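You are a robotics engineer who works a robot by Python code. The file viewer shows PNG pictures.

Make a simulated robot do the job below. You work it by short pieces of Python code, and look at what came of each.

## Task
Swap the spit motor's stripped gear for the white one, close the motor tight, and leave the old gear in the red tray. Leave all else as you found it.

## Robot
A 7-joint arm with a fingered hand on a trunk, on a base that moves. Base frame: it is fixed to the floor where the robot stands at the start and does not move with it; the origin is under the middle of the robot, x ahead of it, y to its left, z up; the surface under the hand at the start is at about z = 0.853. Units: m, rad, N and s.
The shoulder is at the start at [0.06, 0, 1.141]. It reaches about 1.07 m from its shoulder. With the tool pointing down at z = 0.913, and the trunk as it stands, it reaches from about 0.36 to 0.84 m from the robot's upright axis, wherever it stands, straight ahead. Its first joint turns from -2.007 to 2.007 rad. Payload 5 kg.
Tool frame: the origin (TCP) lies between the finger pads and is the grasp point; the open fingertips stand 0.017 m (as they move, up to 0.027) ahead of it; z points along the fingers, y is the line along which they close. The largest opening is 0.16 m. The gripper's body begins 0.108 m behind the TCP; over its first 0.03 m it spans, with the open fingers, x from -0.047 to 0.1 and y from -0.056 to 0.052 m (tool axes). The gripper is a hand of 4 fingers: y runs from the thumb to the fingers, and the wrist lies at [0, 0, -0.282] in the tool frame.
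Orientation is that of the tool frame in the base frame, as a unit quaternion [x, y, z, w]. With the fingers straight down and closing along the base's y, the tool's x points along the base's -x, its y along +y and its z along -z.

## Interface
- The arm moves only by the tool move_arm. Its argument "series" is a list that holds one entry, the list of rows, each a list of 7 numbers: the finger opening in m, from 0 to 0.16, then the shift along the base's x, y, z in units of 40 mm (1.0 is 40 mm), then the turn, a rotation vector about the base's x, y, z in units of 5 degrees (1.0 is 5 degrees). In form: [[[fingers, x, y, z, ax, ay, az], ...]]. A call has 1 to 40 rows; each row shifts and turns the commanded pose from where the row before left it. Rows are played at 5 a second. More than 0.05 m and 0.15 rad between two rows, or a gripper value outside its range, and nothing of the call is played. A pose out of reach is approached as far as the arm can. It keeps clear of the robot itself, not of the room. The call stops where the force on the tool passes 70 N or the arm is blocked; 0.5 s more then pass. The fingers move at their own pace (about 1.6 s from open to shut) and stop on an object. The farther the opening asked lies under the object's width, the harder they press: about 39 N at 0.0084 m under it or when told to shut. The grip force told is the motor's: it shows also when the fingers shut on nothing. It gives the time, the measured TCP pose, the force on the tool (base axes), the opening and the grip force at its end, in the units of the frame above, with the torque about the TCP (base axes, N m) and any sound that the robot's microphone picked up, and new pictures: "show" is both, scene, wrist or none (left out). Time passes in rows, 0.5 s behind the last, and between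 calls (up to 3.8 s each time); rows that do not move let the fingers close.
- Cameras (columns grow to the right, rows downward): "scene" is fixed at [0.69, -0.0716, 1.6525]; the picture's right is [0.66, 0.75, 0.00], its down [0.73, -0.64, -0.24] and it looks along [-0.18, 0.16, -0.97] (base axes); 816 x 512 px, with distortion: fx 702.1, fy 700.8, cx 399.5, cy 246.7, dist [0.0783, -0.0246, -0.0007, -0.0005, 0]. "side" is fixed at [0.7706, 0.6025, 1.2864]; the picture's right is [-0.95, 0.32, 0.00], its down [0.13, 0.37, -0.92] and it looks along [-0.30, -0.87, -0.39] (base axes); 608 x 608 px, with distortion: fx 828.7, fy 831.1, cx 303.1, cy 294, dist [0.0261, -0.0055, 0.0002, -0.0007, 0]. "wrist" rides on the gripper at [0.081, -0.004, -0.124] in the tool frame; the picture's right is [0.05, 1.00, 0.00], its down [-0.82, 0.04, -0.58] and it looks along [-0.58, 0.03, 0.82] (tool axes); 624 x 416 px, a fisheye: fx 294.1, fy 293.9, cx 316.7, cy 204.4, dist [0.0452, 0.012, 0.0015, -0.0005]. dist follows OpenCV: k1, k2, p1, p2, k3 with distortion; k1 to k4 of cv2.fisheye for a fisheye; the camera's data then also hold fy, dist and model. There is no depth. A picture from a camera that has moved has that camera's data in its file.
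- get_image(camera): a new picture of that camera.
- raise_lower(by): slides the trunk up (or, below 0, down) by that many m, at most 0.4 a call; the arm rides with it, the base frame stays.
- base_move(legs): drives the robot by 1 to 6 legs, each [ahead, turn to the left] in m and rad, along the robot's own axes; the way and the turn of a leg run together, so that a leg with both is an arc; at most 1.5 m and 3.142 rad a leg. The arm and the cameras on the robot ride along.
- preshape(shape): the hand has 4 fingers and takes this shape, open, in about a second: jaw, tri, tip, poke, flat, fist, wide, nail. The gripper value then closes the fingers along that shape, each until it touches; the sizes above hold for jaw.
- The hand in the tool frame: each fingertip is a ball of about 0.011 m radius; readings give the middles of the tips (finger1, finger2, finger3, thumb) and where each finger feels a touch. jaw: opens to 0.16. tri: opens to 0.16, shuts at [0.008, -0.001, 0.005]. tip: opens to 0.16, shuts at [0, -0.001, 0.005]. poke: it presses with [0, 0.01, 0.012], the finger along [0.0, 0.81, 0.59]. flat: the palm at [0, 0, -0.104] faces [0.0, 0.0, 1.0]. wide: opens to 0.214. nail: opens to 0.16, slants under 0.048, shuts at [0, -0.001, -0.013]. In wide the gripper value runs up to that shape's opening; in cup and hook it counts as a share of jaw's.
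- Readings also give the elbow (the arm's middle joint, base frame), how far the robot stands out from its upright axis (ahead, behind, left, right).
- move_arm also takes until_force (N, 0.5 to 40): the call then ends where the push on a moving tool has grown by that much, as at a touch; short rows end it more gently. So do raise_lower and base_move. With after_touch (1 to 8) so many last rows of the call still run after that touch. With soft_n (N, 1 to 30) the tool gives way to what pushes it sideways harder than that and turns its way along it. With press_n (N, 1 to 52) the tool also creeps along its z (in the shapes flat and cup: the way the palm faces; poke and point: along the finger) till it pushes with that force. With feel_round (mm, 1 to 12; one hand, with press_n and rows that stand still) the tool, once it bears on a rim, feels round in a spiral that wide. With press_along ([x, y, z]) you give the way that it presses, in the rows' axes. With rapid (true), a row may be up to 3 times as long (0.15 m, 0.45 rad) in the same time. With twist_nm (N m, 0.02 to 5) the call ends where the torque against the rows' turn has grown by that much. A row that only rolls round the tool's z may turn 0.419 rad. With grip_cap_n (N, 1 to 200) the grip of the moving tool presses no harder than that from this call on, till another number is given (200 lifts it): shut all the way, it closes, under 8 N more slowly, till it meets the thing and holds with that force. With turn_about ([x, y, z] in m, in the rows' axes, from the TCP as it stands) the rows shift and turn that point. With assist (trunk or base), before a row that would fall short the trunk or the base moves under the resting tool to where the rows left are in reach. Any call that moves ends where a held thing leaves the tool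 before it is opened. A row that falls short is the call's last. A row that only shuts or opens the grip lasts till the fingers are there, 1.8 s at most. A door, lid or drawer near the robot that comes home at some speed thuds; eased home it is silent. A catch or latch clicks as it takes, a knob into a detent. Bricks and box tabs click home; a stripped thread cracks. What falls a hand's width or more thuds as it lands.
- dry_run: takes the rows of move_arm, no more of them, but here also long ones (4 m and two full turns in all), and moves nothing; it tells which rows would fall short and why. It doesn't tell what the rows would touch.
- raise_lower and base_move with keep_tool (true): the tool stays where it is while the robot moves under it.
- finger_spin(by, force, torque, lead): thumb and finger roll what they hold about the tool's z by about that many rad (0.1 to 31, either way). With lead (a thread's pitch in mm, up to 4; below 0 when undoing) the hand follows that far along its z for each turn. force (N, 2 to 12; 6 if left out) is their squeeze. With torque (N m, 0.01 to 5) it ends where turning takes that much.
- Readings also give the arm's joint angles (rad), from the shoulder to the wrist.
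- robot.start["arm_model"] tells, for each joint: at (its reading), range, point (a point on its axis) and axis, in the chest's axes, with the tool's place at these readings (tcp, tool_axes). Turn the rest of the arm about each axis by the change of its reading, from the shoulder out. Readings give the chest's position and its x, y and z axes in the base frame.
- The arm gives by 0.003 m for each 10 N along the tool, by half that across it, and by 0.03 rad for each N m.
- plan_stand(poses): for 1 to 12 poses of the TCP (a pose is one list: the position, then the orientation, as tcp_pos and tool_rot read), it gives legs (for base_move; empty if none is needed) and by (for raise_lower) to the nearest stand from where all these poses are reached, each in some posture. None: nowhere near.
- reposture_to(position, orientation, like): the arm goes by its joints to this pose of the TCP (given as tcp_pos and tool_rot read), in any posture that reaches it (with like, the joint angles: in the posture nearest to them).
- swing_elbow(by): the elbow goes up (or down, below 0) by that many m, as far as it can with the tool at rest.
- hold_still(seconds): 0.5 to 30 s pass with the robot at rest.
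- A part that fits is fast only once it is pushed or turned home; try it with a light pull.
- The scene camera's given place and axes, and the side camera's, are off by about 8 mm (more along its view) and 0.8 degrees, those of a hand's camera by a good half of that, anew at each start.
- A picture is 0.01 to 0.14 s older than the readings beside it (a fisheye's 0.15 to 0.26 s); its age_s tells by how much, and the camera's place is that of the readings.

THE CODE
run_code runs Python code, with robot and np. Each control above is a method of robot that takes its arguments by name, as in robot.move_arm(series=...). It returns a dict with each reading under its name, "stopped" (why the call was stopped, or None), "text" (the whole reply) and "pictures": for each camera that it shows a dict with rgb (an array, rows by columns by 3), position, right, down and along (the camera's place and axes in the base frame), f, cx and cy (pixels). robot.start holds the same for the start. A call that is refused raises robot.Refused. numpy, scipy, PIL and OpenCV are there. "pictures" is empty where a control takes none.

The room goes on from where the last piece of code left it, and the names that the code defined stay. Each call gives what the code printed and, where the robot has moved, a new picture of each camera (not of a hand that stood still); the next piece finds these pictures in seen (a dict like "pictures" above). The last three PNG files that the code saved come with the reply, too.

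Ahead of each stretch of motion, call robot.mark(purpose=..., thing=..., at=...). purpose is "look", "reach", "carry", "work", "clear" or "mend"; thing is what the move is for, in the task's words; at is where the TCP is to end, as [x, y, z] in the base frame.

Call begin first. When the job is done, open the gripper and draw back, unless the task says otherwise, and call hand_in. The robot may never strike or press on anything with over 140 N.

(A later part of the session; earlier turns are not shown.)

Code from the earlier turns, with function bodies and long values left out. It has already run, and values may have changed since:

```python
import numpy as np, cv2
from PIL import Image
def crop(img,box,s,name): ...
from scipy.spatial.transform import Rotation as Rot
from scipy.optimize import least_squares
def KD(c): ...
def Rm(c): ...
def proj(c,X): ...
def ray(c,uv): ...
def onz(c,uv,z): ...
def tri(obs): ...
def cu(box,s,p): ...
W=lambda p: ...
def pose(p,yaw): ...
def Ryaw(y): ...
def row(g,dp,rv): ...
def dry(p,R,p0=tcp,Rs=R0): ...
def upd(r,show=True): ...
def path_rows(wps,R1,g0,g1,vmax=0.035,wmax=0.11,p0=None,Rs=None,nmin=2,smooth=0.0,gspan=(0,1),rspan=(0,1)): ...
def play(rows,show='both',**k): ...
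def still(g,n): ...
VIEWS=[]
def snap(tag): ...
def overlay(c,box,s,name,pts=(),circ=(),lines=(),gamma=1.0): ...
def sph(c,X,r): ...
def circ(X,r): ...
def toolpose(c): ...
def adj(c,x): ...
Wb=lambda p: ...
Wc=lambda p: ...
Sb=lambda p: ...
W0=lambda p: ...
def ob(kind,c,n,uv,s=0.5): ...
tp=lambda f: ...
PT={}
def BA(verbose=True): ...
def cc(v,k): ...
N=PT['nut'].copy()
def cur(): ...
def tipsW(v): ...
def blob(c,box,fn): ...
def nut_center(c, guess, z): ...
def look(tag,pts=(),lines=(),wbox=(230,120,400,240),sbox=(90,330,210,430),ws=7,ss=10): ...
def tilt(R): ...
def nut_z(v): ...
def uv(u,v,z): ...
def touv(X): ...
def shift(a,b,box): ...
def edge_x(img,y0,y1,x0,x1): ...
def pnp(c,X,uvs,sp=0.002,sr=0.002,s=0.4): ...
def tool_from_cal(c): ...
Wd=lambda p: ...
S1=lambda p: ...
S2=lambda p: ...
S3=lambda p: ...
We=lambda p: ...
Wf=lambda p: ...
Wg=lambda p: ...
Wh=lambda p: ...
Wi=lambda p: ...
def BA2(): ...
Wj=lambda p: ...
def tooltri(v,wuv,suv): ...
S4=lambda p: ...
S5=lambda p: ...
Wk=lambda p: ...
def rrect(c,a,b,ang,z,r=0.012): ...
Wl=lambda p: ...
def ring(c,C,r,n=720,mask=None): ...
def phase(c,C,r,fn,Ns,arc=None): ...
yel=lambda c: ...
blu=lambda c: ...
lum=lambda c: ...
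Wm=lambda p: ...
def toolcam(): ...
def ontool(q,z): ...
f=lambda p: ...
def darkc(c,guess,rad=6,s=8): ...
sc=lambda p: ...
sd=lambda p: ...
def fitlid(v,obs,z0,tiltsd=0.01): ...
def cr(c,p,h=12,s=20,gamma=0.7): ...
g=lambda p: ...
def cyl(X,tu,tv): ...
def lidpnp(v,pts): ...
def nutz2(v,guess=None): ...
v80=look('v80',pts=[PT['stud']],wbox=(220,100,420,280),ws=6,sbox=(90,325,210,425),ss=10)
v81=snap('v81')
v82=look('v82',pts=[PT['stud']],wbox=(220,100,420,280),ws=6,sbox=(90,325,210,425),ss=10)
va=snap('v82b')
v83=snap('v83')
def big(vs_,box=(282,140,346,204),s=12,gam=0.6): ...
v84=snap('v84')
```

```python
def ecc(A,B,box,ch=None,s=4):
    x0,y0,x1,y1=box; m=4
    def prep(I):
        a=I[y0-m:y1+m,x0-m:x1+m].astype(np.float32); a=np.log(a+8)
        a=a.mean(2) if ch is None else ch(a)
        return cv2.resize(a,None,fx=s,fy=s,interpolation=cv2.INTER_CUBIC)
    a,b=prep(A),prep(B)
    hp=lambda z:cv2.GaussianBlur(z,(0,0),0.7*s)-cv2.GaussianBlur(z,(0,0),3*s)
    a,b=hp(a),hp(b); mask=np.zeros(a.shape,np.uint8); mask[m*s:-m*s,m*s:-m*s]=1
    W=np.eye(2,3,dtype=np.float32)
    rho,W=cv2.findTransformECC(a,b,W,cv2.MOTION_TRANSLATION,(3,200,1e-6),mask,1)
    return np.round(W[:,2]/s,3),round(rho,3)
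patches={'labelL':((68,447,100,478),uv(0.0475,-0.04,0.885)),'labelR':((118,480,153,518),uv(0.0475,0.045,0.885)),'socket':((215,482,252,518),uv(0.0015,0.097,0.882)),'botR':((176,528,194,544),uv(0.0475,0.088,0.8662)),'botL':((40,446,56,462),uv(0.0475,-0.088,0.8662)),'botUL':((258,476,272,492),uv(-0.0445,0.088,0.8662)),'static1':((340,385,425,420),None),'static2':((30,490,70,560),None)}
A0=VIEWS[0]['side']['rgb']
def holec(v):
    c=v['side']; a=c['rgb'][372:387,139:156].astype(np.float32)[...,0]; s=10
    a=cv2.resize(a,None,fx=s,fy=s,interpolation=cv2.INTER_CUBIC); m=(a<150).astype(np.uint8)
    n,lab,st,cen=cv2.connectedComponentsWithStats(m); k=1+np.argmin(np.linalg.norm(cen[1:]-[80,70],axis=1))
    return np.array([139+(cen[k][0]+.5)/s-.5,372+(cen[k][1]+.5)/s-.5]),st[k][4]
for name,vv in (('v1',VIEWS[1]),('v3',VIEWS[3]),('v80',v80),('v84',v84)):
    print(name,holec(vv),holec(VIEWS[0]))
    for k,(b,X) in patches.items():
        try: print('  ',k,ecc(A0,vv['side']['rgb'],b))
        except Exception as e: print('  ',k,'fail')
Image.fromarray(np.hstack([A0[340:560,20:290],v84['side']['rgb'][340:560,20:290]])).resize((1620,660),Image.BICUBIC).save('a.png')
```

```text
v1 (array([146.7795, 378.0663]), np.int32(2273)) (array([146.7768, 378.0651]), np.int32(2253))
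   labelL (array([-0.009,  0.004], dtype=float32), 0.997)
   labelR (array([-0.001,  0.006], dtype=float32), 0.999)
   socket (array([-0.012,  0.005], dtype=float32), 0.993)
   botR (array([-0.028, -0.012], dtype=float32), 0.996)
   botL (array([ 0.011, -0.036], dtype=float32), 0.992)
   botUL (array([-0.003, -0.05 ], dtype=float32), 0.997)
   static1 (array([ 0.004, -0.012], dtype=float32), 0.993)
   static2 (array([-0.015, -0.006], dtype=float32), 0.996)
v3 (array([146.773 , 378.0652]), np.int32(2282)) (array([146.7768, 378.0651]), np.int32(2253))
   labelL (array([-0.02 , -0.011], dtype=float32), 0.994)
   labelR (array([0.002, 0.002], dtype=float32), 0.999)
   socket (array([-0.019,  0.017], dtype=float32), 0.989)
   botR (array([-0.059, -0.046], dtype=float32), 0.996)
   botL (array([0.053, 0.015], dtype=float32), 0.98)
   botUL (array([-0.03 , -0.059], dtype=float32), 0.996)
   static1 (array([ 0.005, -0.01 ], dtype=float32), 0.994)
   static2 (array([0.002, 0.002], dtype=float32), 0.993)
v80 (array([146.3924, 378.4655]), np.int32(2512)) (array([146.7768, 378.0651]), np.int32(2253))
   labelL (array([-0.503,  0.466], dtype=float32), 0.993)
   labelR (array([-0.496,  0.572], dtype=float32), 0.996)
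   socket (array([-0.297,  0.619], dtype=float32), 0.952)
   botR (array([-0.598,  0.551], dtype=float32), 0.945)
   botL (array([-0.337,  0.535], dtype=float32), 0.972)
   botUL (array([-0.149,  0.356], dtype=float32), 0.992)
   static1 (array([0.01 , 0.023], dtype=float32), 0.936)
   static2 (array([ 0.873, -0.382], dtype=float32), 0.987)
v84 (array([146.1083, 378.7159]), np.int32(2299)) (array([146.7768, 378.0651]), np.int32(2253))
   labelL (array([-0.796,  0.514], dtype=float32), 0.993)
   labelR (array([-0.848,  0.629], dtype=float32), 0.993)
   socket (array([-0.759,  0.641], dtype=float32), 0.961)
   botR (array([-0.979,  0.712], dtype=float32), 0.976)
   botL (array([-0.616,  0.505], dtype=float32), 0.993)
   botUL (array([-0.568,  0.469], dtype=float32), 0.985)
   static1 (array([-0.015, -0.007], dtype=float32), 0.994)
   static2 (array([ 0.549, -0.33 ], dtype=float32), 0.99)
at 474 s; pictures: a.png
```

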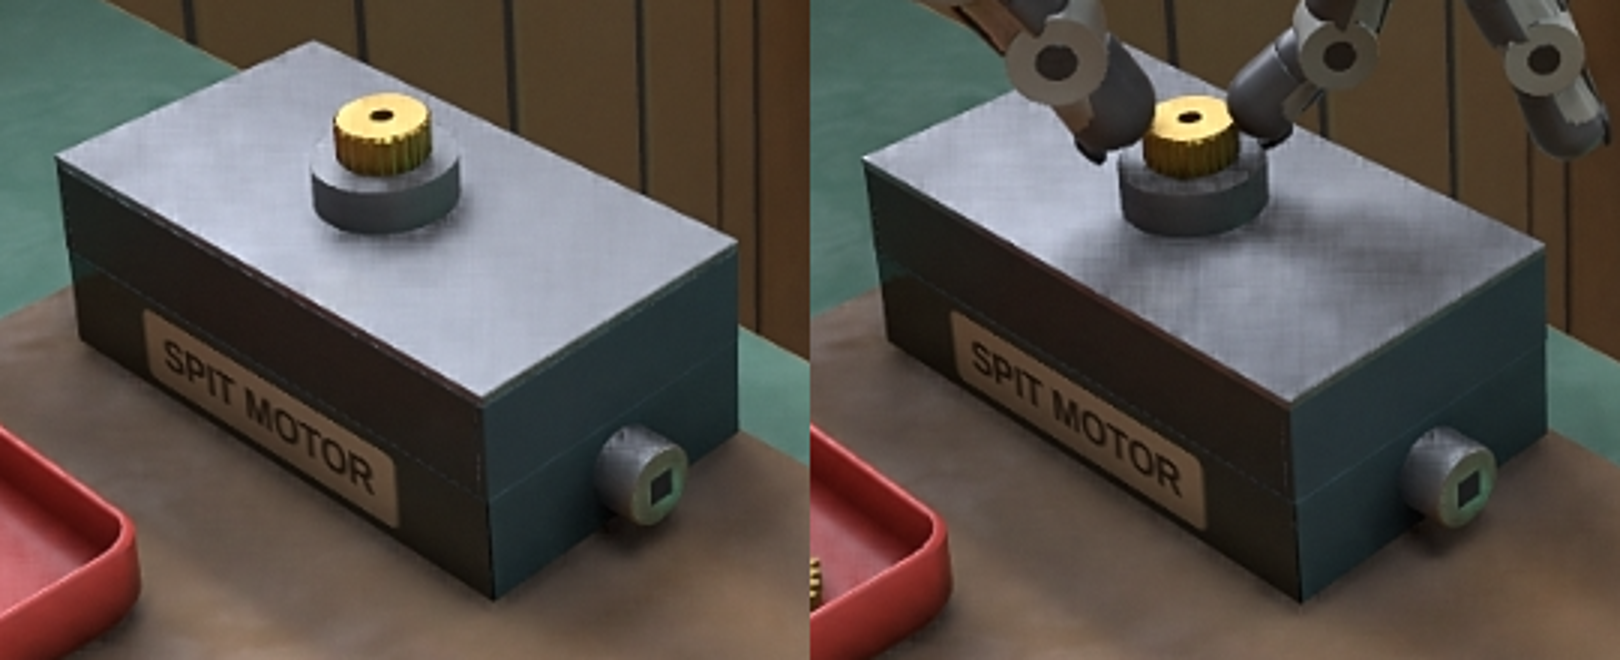

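```python
robot.mark(purpose='clear',thing="the spit motor's brass nut",at=[0.7,0.0,0.99])
r=play([row(0.04,(0,0,0.001),(0,0,0)),row(0.045,(0,0,0.003),(0,0,0)),row(0.05,(0,0,0.01),(0,0,0)),row(0.055,(0,0,0.016),(0,0,0))],show='none')
v85=snap('v85')
def housing_fit(vv):
    c=cc(vv,'side'); obs=[(X,ecc(A0,vv['side']['rgb'],b)[0]) for k,(b,X) in patches.items() if X is not None]
    C0=np.r_[N[:2],0.9534]
    def mv(x,X): return C0+Rot.from_rotvec([0,0,x[2]]).apply(np.array(X)-C0)+[x[0],x[1],0]
    rr=least_squares(lambda x:np.concatenate([proj(c,mv(x,X))[0]-proj(c,X)[0]-d for X,d in obs]),np.zeros(3),x_scale=1e-3)
    pred=proj(c,mv(rr.x,C0))[0]-proj(c,C0)[0]; got=holec(vv)[0]-holec(VIEWS[0])[0]
    k=(proj(c,C0-[0,0,0.001])[0]-proj(c,C0)[0])[1]
    return 'shift mm',np.round(rr.x[:2]*1000,2),'deg',round(np.degrees(rr.x[2]),2),'rms',round(rr.fun.std(),3),'pred',pred,'got',got,'lower by mm',round((got-pred)[1]/k,3)
for vv in (v80,v84,v85): print(vv['tag'],*housing_fit(vv))
Image.fromarray(np.hstack([A0[340:560,20:290],v85['side']['rgb'][340:560,20:290]])).resize((1620,660),Image.BICUBIC).save('a.png')
Image.fromarray(np.hstack([A0[360:425,115:180],v85['side']['rgb'][360:425,115:180]])).resize((1560,780),Image.BICUBIC).save('b.png')
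```

```text
time: 475.4
tcp_pos: [0.7005, -0.0005, 0.9881]
tool_rot: [-0.67, 0.742, -0.002, 0.001]
ft_force: [0.2, -0.4, -0.7]
moment: [0.0, 0.04, 0.02]
grip_width: 0.0548
grasp_force: 0.1
shape: tip
fingertips: [[0.0302, 0.12, -0.01], [-0.0003, 0.038, 0.006], [-0.03, 0.1193, -0.0095], [0.0, -0.0391, 0.0035]]
joint angles: [-0.716, 1.295, -1.555, 1.384, 0.658, 1.957, 1.932]
elbow: [0.3643, 0.2126, 1.2435]
joints allow a turn about the tool's z of: [1.571, -5.934]
trunk travel left (down, up): [-0.75, 0.24]
robot x, y, heading: [0.0027, 0.0005, 0.001]
stands out: [0.788, 0.302, 0.345, 0.345]
chest position: [0.0016, 0.0009, 1.1402]
chest axes: [[1.0, 0.0, -0.0003], [0.0, 1.0, -0.0001], [0.0003, 0.0001, 1.0]]
v80 shift mm [0.4  0.57] deg -0.02 rms 0.097 pred [-0.3876  0.4045] got [-0.3845  0.4004] lower by mm -0.004
v84 shift mm [0.67 0.55] deg -0.06 rms 0.067 pred [-0.722   0.4456] got [-0.6685  0.6508] lower by mm 0.19
v85 shift mm [0.67 0.54] deg -0.05 rms 0.066 pred [-0.7293  0.4377] got [-0.6785  0.5242] lower by mm 0.08
at 475 s; pictures: scene, wrist, side, a.png, b.png
```

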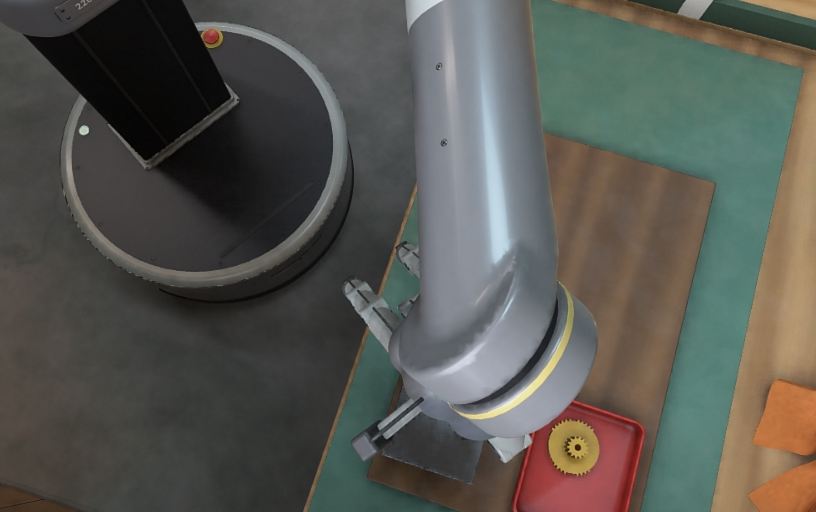

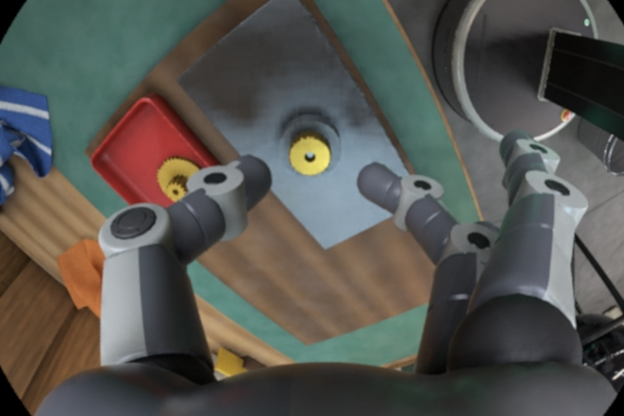

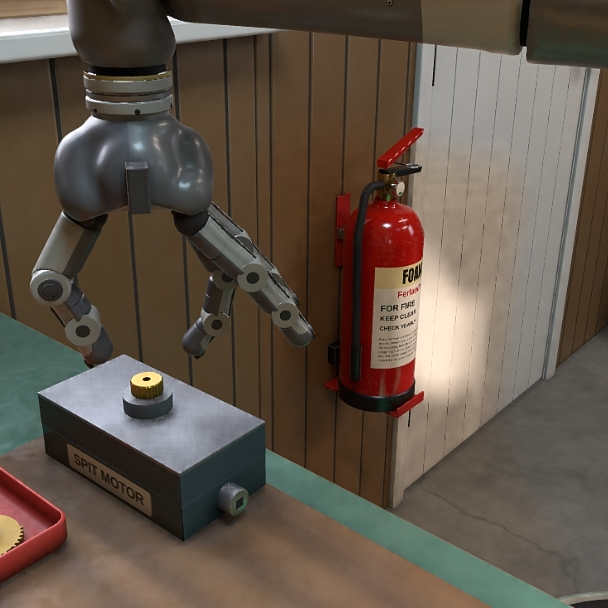

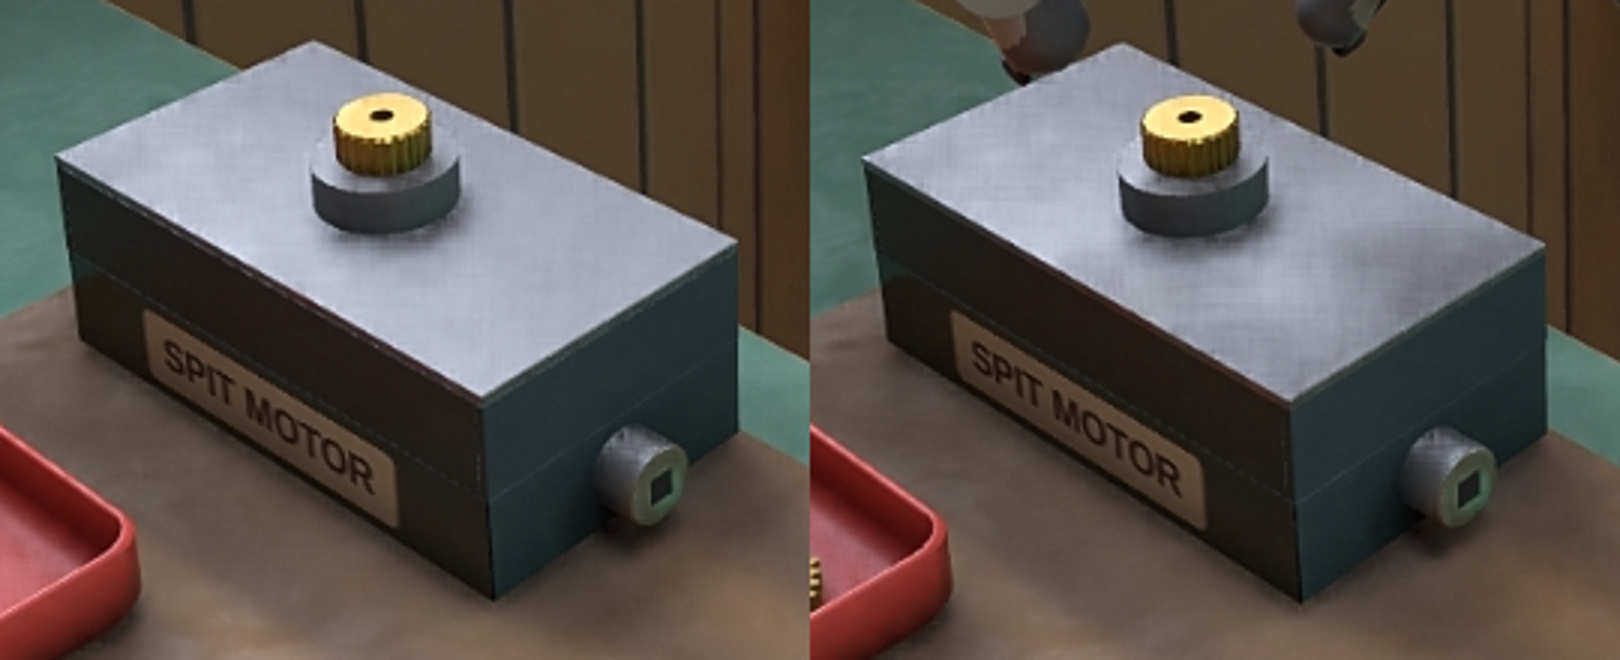

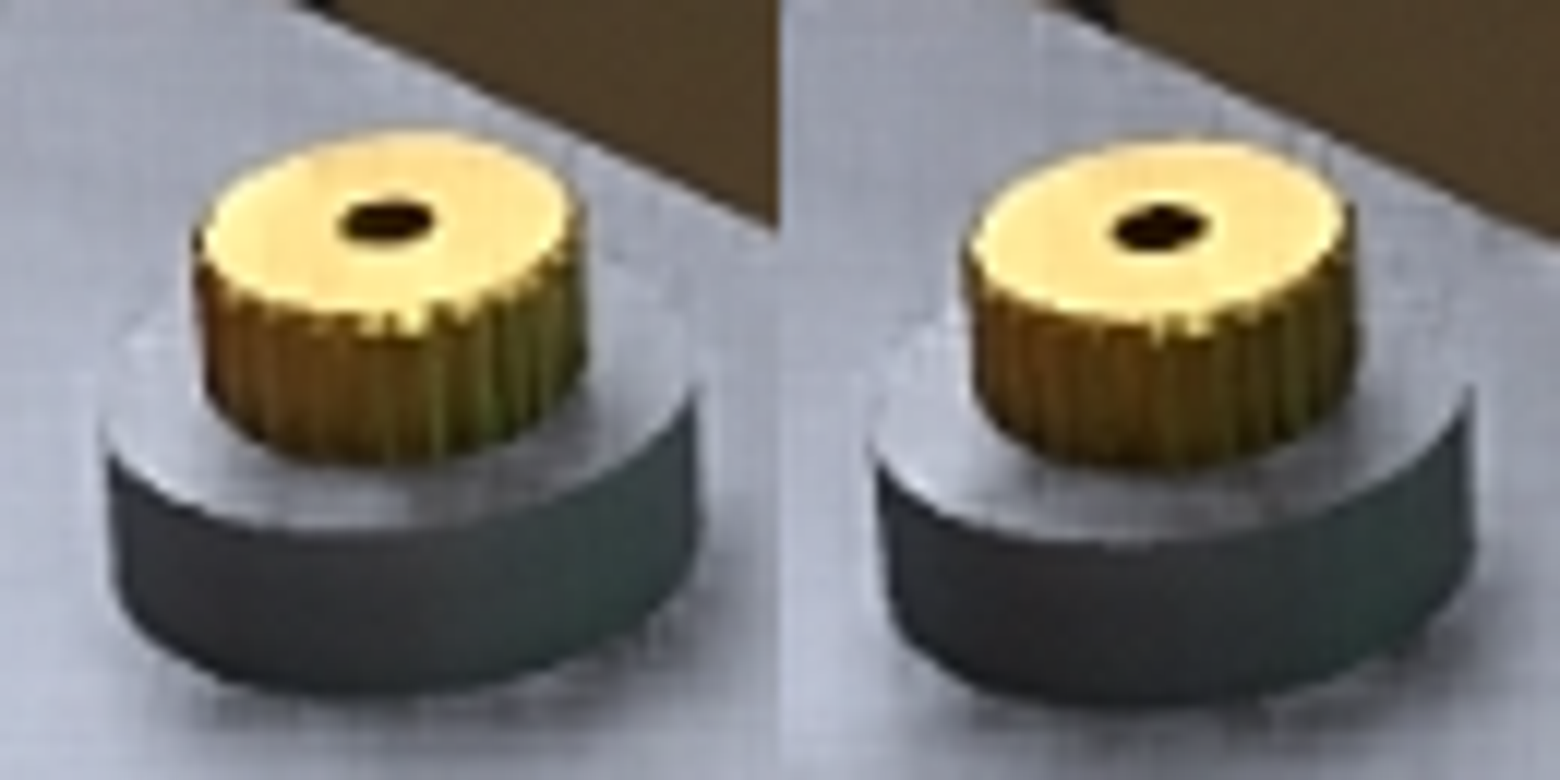

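```python
tgt=np.array([0.57,0.15,1.08])
p0=np.array([0.7005,-0.0005,0.988])
rows=path_rows([[0.695,0.005,1.04],tgt],None,0.055,0.16,vmax=0.03,p0=p0,smooth=0.03,gspan=(0.05,0.6))
dr=robot.dry_run(series=[rows]); print(len(rows),dr['text'])
if 'every row is in reach' in dr['text']:
    robot.mark(purpose='clear',thing="the spit motor",at=list(map(float,tgt)))
    r=play(rows+still(0.16,2),show='none')
    v86=snap('v86')
    print(*housing_fit(v86))
    Image.fromarray(np.vstack([VIEWS[0]['scene']['rgb'],v86['scene']['rgb']])).resize((1224,1536),Image.BICUBIC).save('a.png')
    Image.fromarray(np.hstack([A0[330:608,0:300],v86['side']['rgb'][330:608,0:300]])).resize((1800,834),Image.BICUBIC).save('b.png')
```

```text
11 every row is in reach
fingertips at the last pose, as now bent (base frame): [[0.448, 0.132, 1.09], [0.532, 0.153, 1.075], [0.455, 0.191, 1.09], [0.609, 0.146, 1.077]]
time: 478.1
tcp_pos: [0.5688, 0.1486, 1.081]
tool_rot: [-0.67, 0.742, -0.002, 0.001]
ft_force: [-0.3, 0.5, -0.1]
mean force: [-0.19, 0.1, -0.02]
moment: [0.03, 0.04, 0.0]
grip_width: 0.16
grasp_force: 0.1
shape: tip
fingertips: [[0.0293, 0.1238, -0.015], [0.0005, 0.0907, 0.0068], [-0.0299, 0.123, -0.013], [0.0002, -0.0928, 0.0037]]
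joint angles: [-1.223, 1.159, -1.751, 1.695, 0.436, 2.07, 2.009]
elbow: [0.2152, 0.3171, 1.3017]
joints allow a turn about the tool's z of: [1.571, -6.109]
trunk travel left (down, up): [-0.75, 0.24]
robot x, y, heading: [0.0027, 0.0005, 0.001]
stands out: [0.68, 0.302, 0.402, 0.345]
chest position: [-0.0003, 0.0, 1.1415]
chest axes: [[1.0, 0.0, 0.0], [0.0, 1.0, -0.0002], [0.0, 0.0002, 1.0]]
shift mm [0.66 0.54] deg -0.04 rms 0.082 pred [-0.7184  0.4391] got [-0.6811  0.5256] lower by mm 0.08
at 478 s; pictures: scene, wrist, side, a.png, b.png
```

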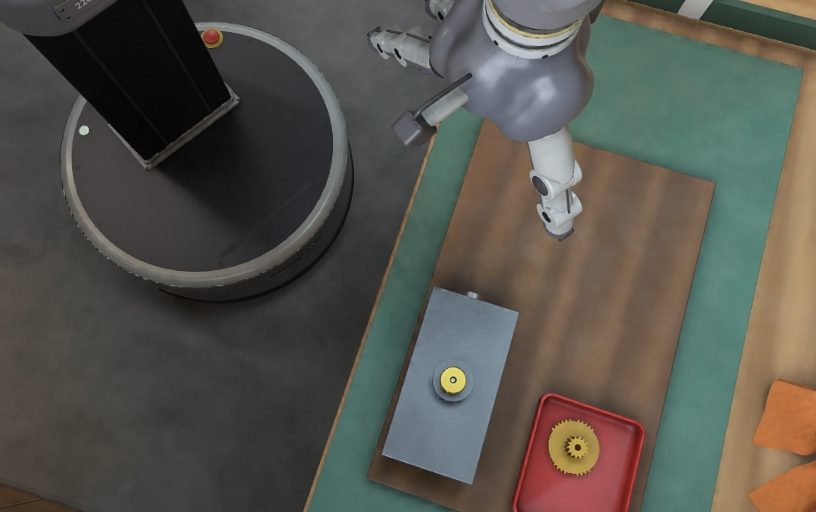

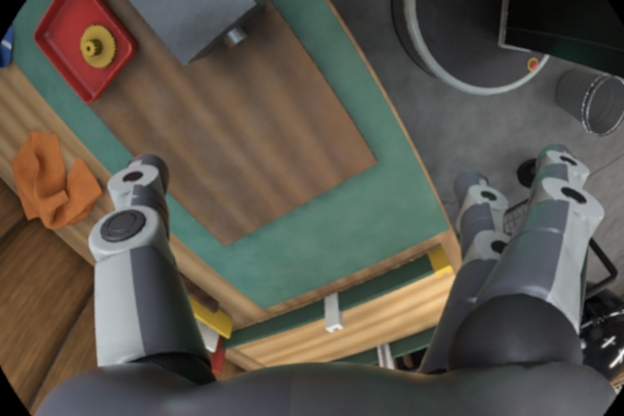

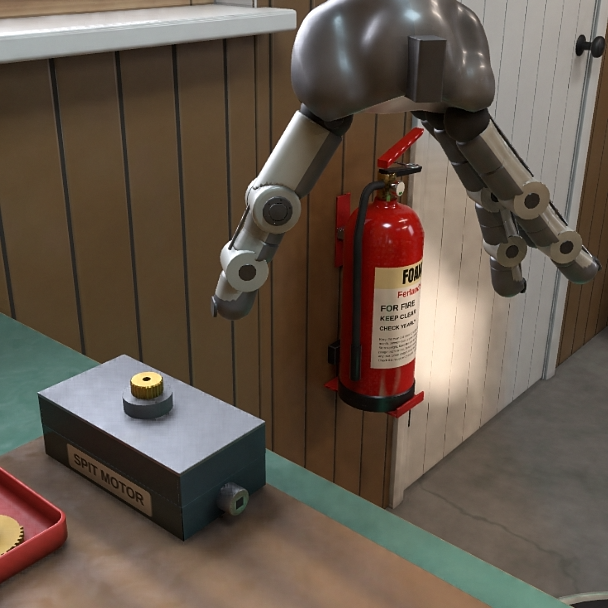

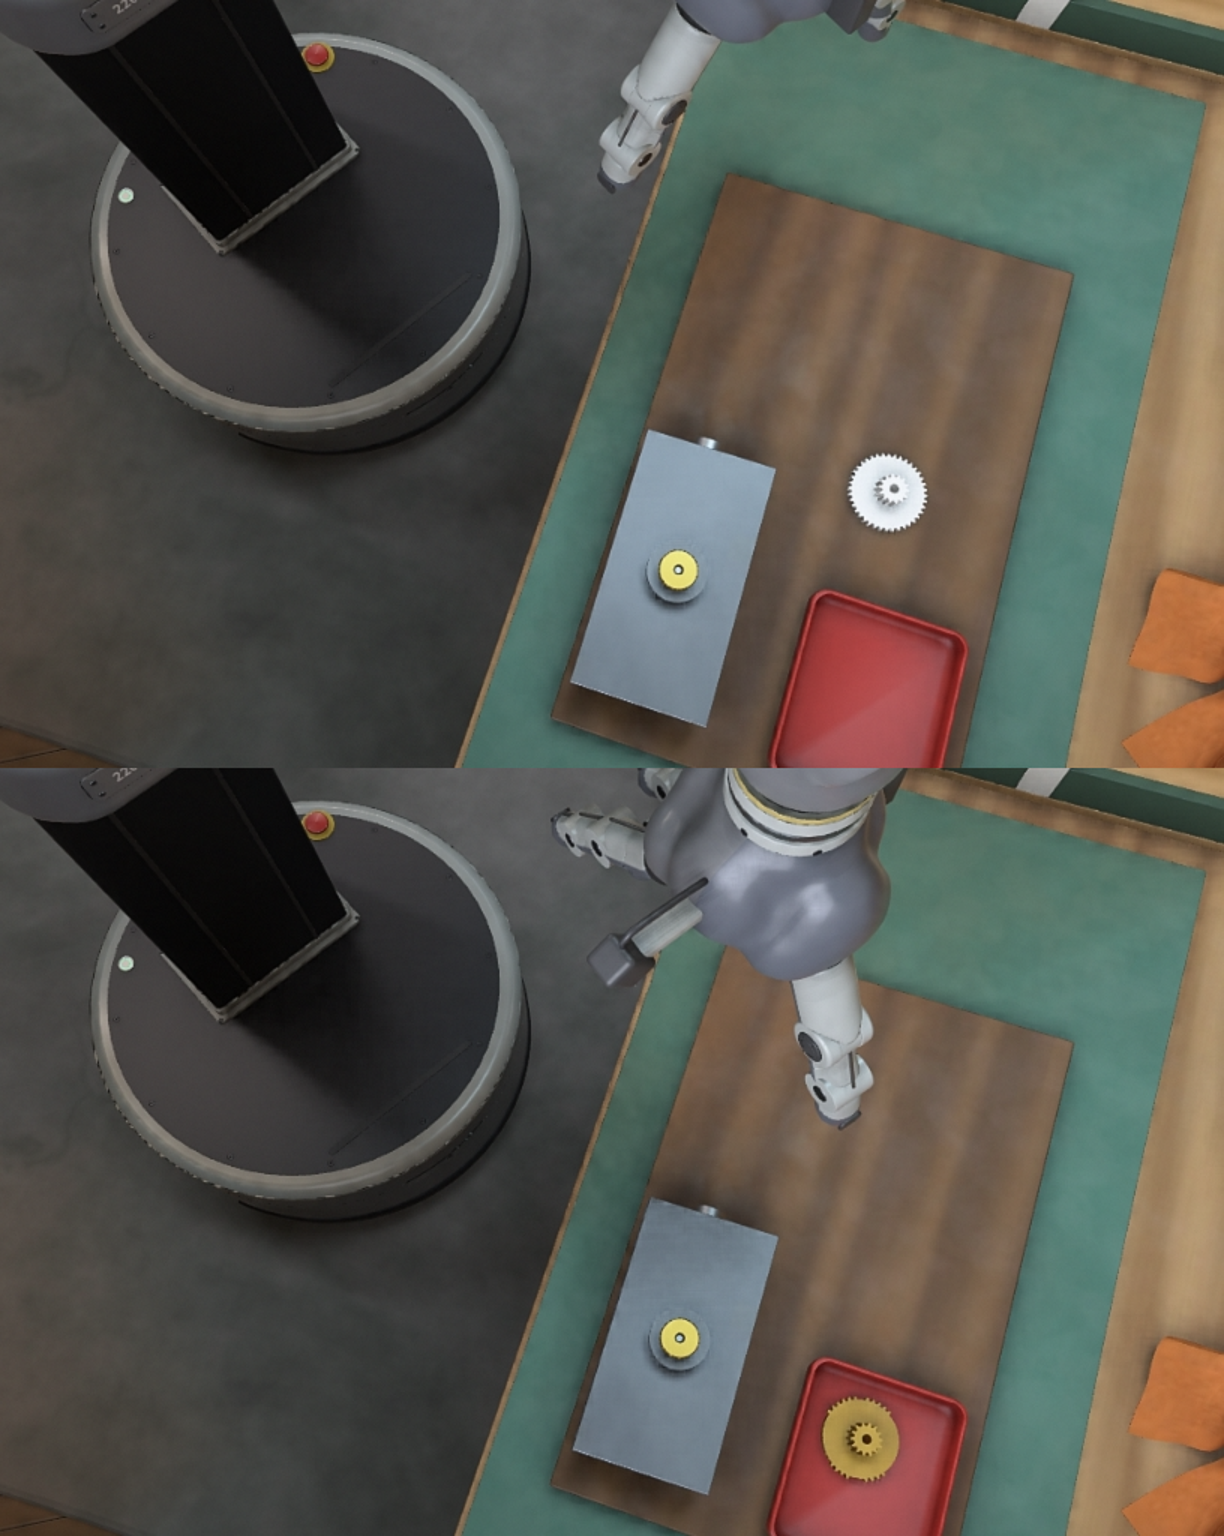

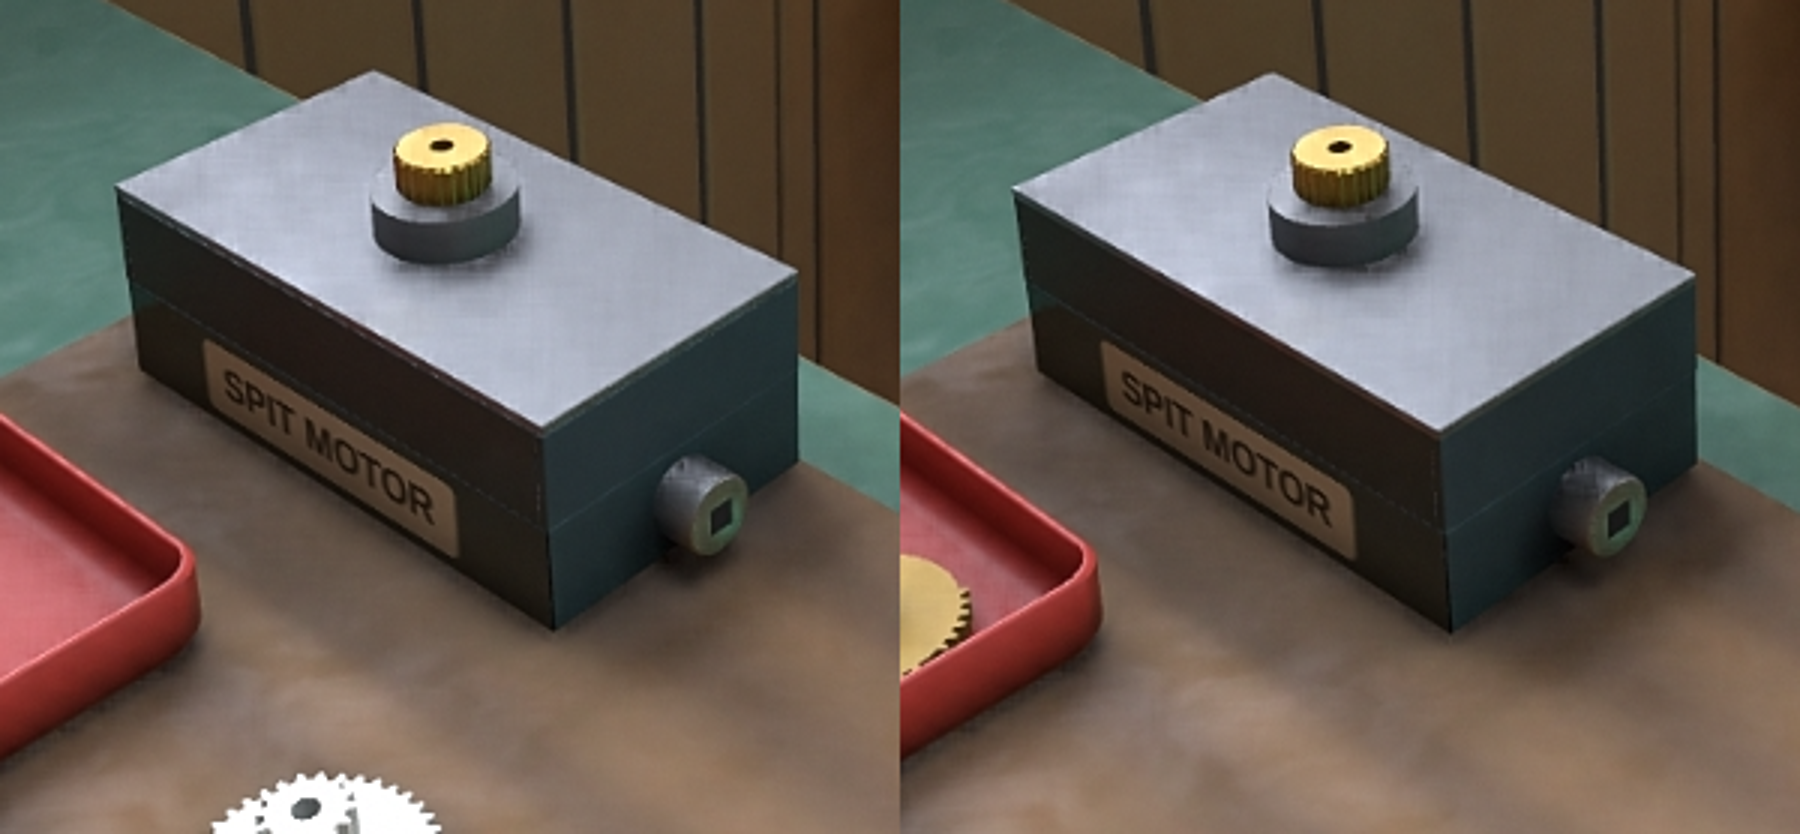

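Request:
hand_in()

```text
Handed in.
```

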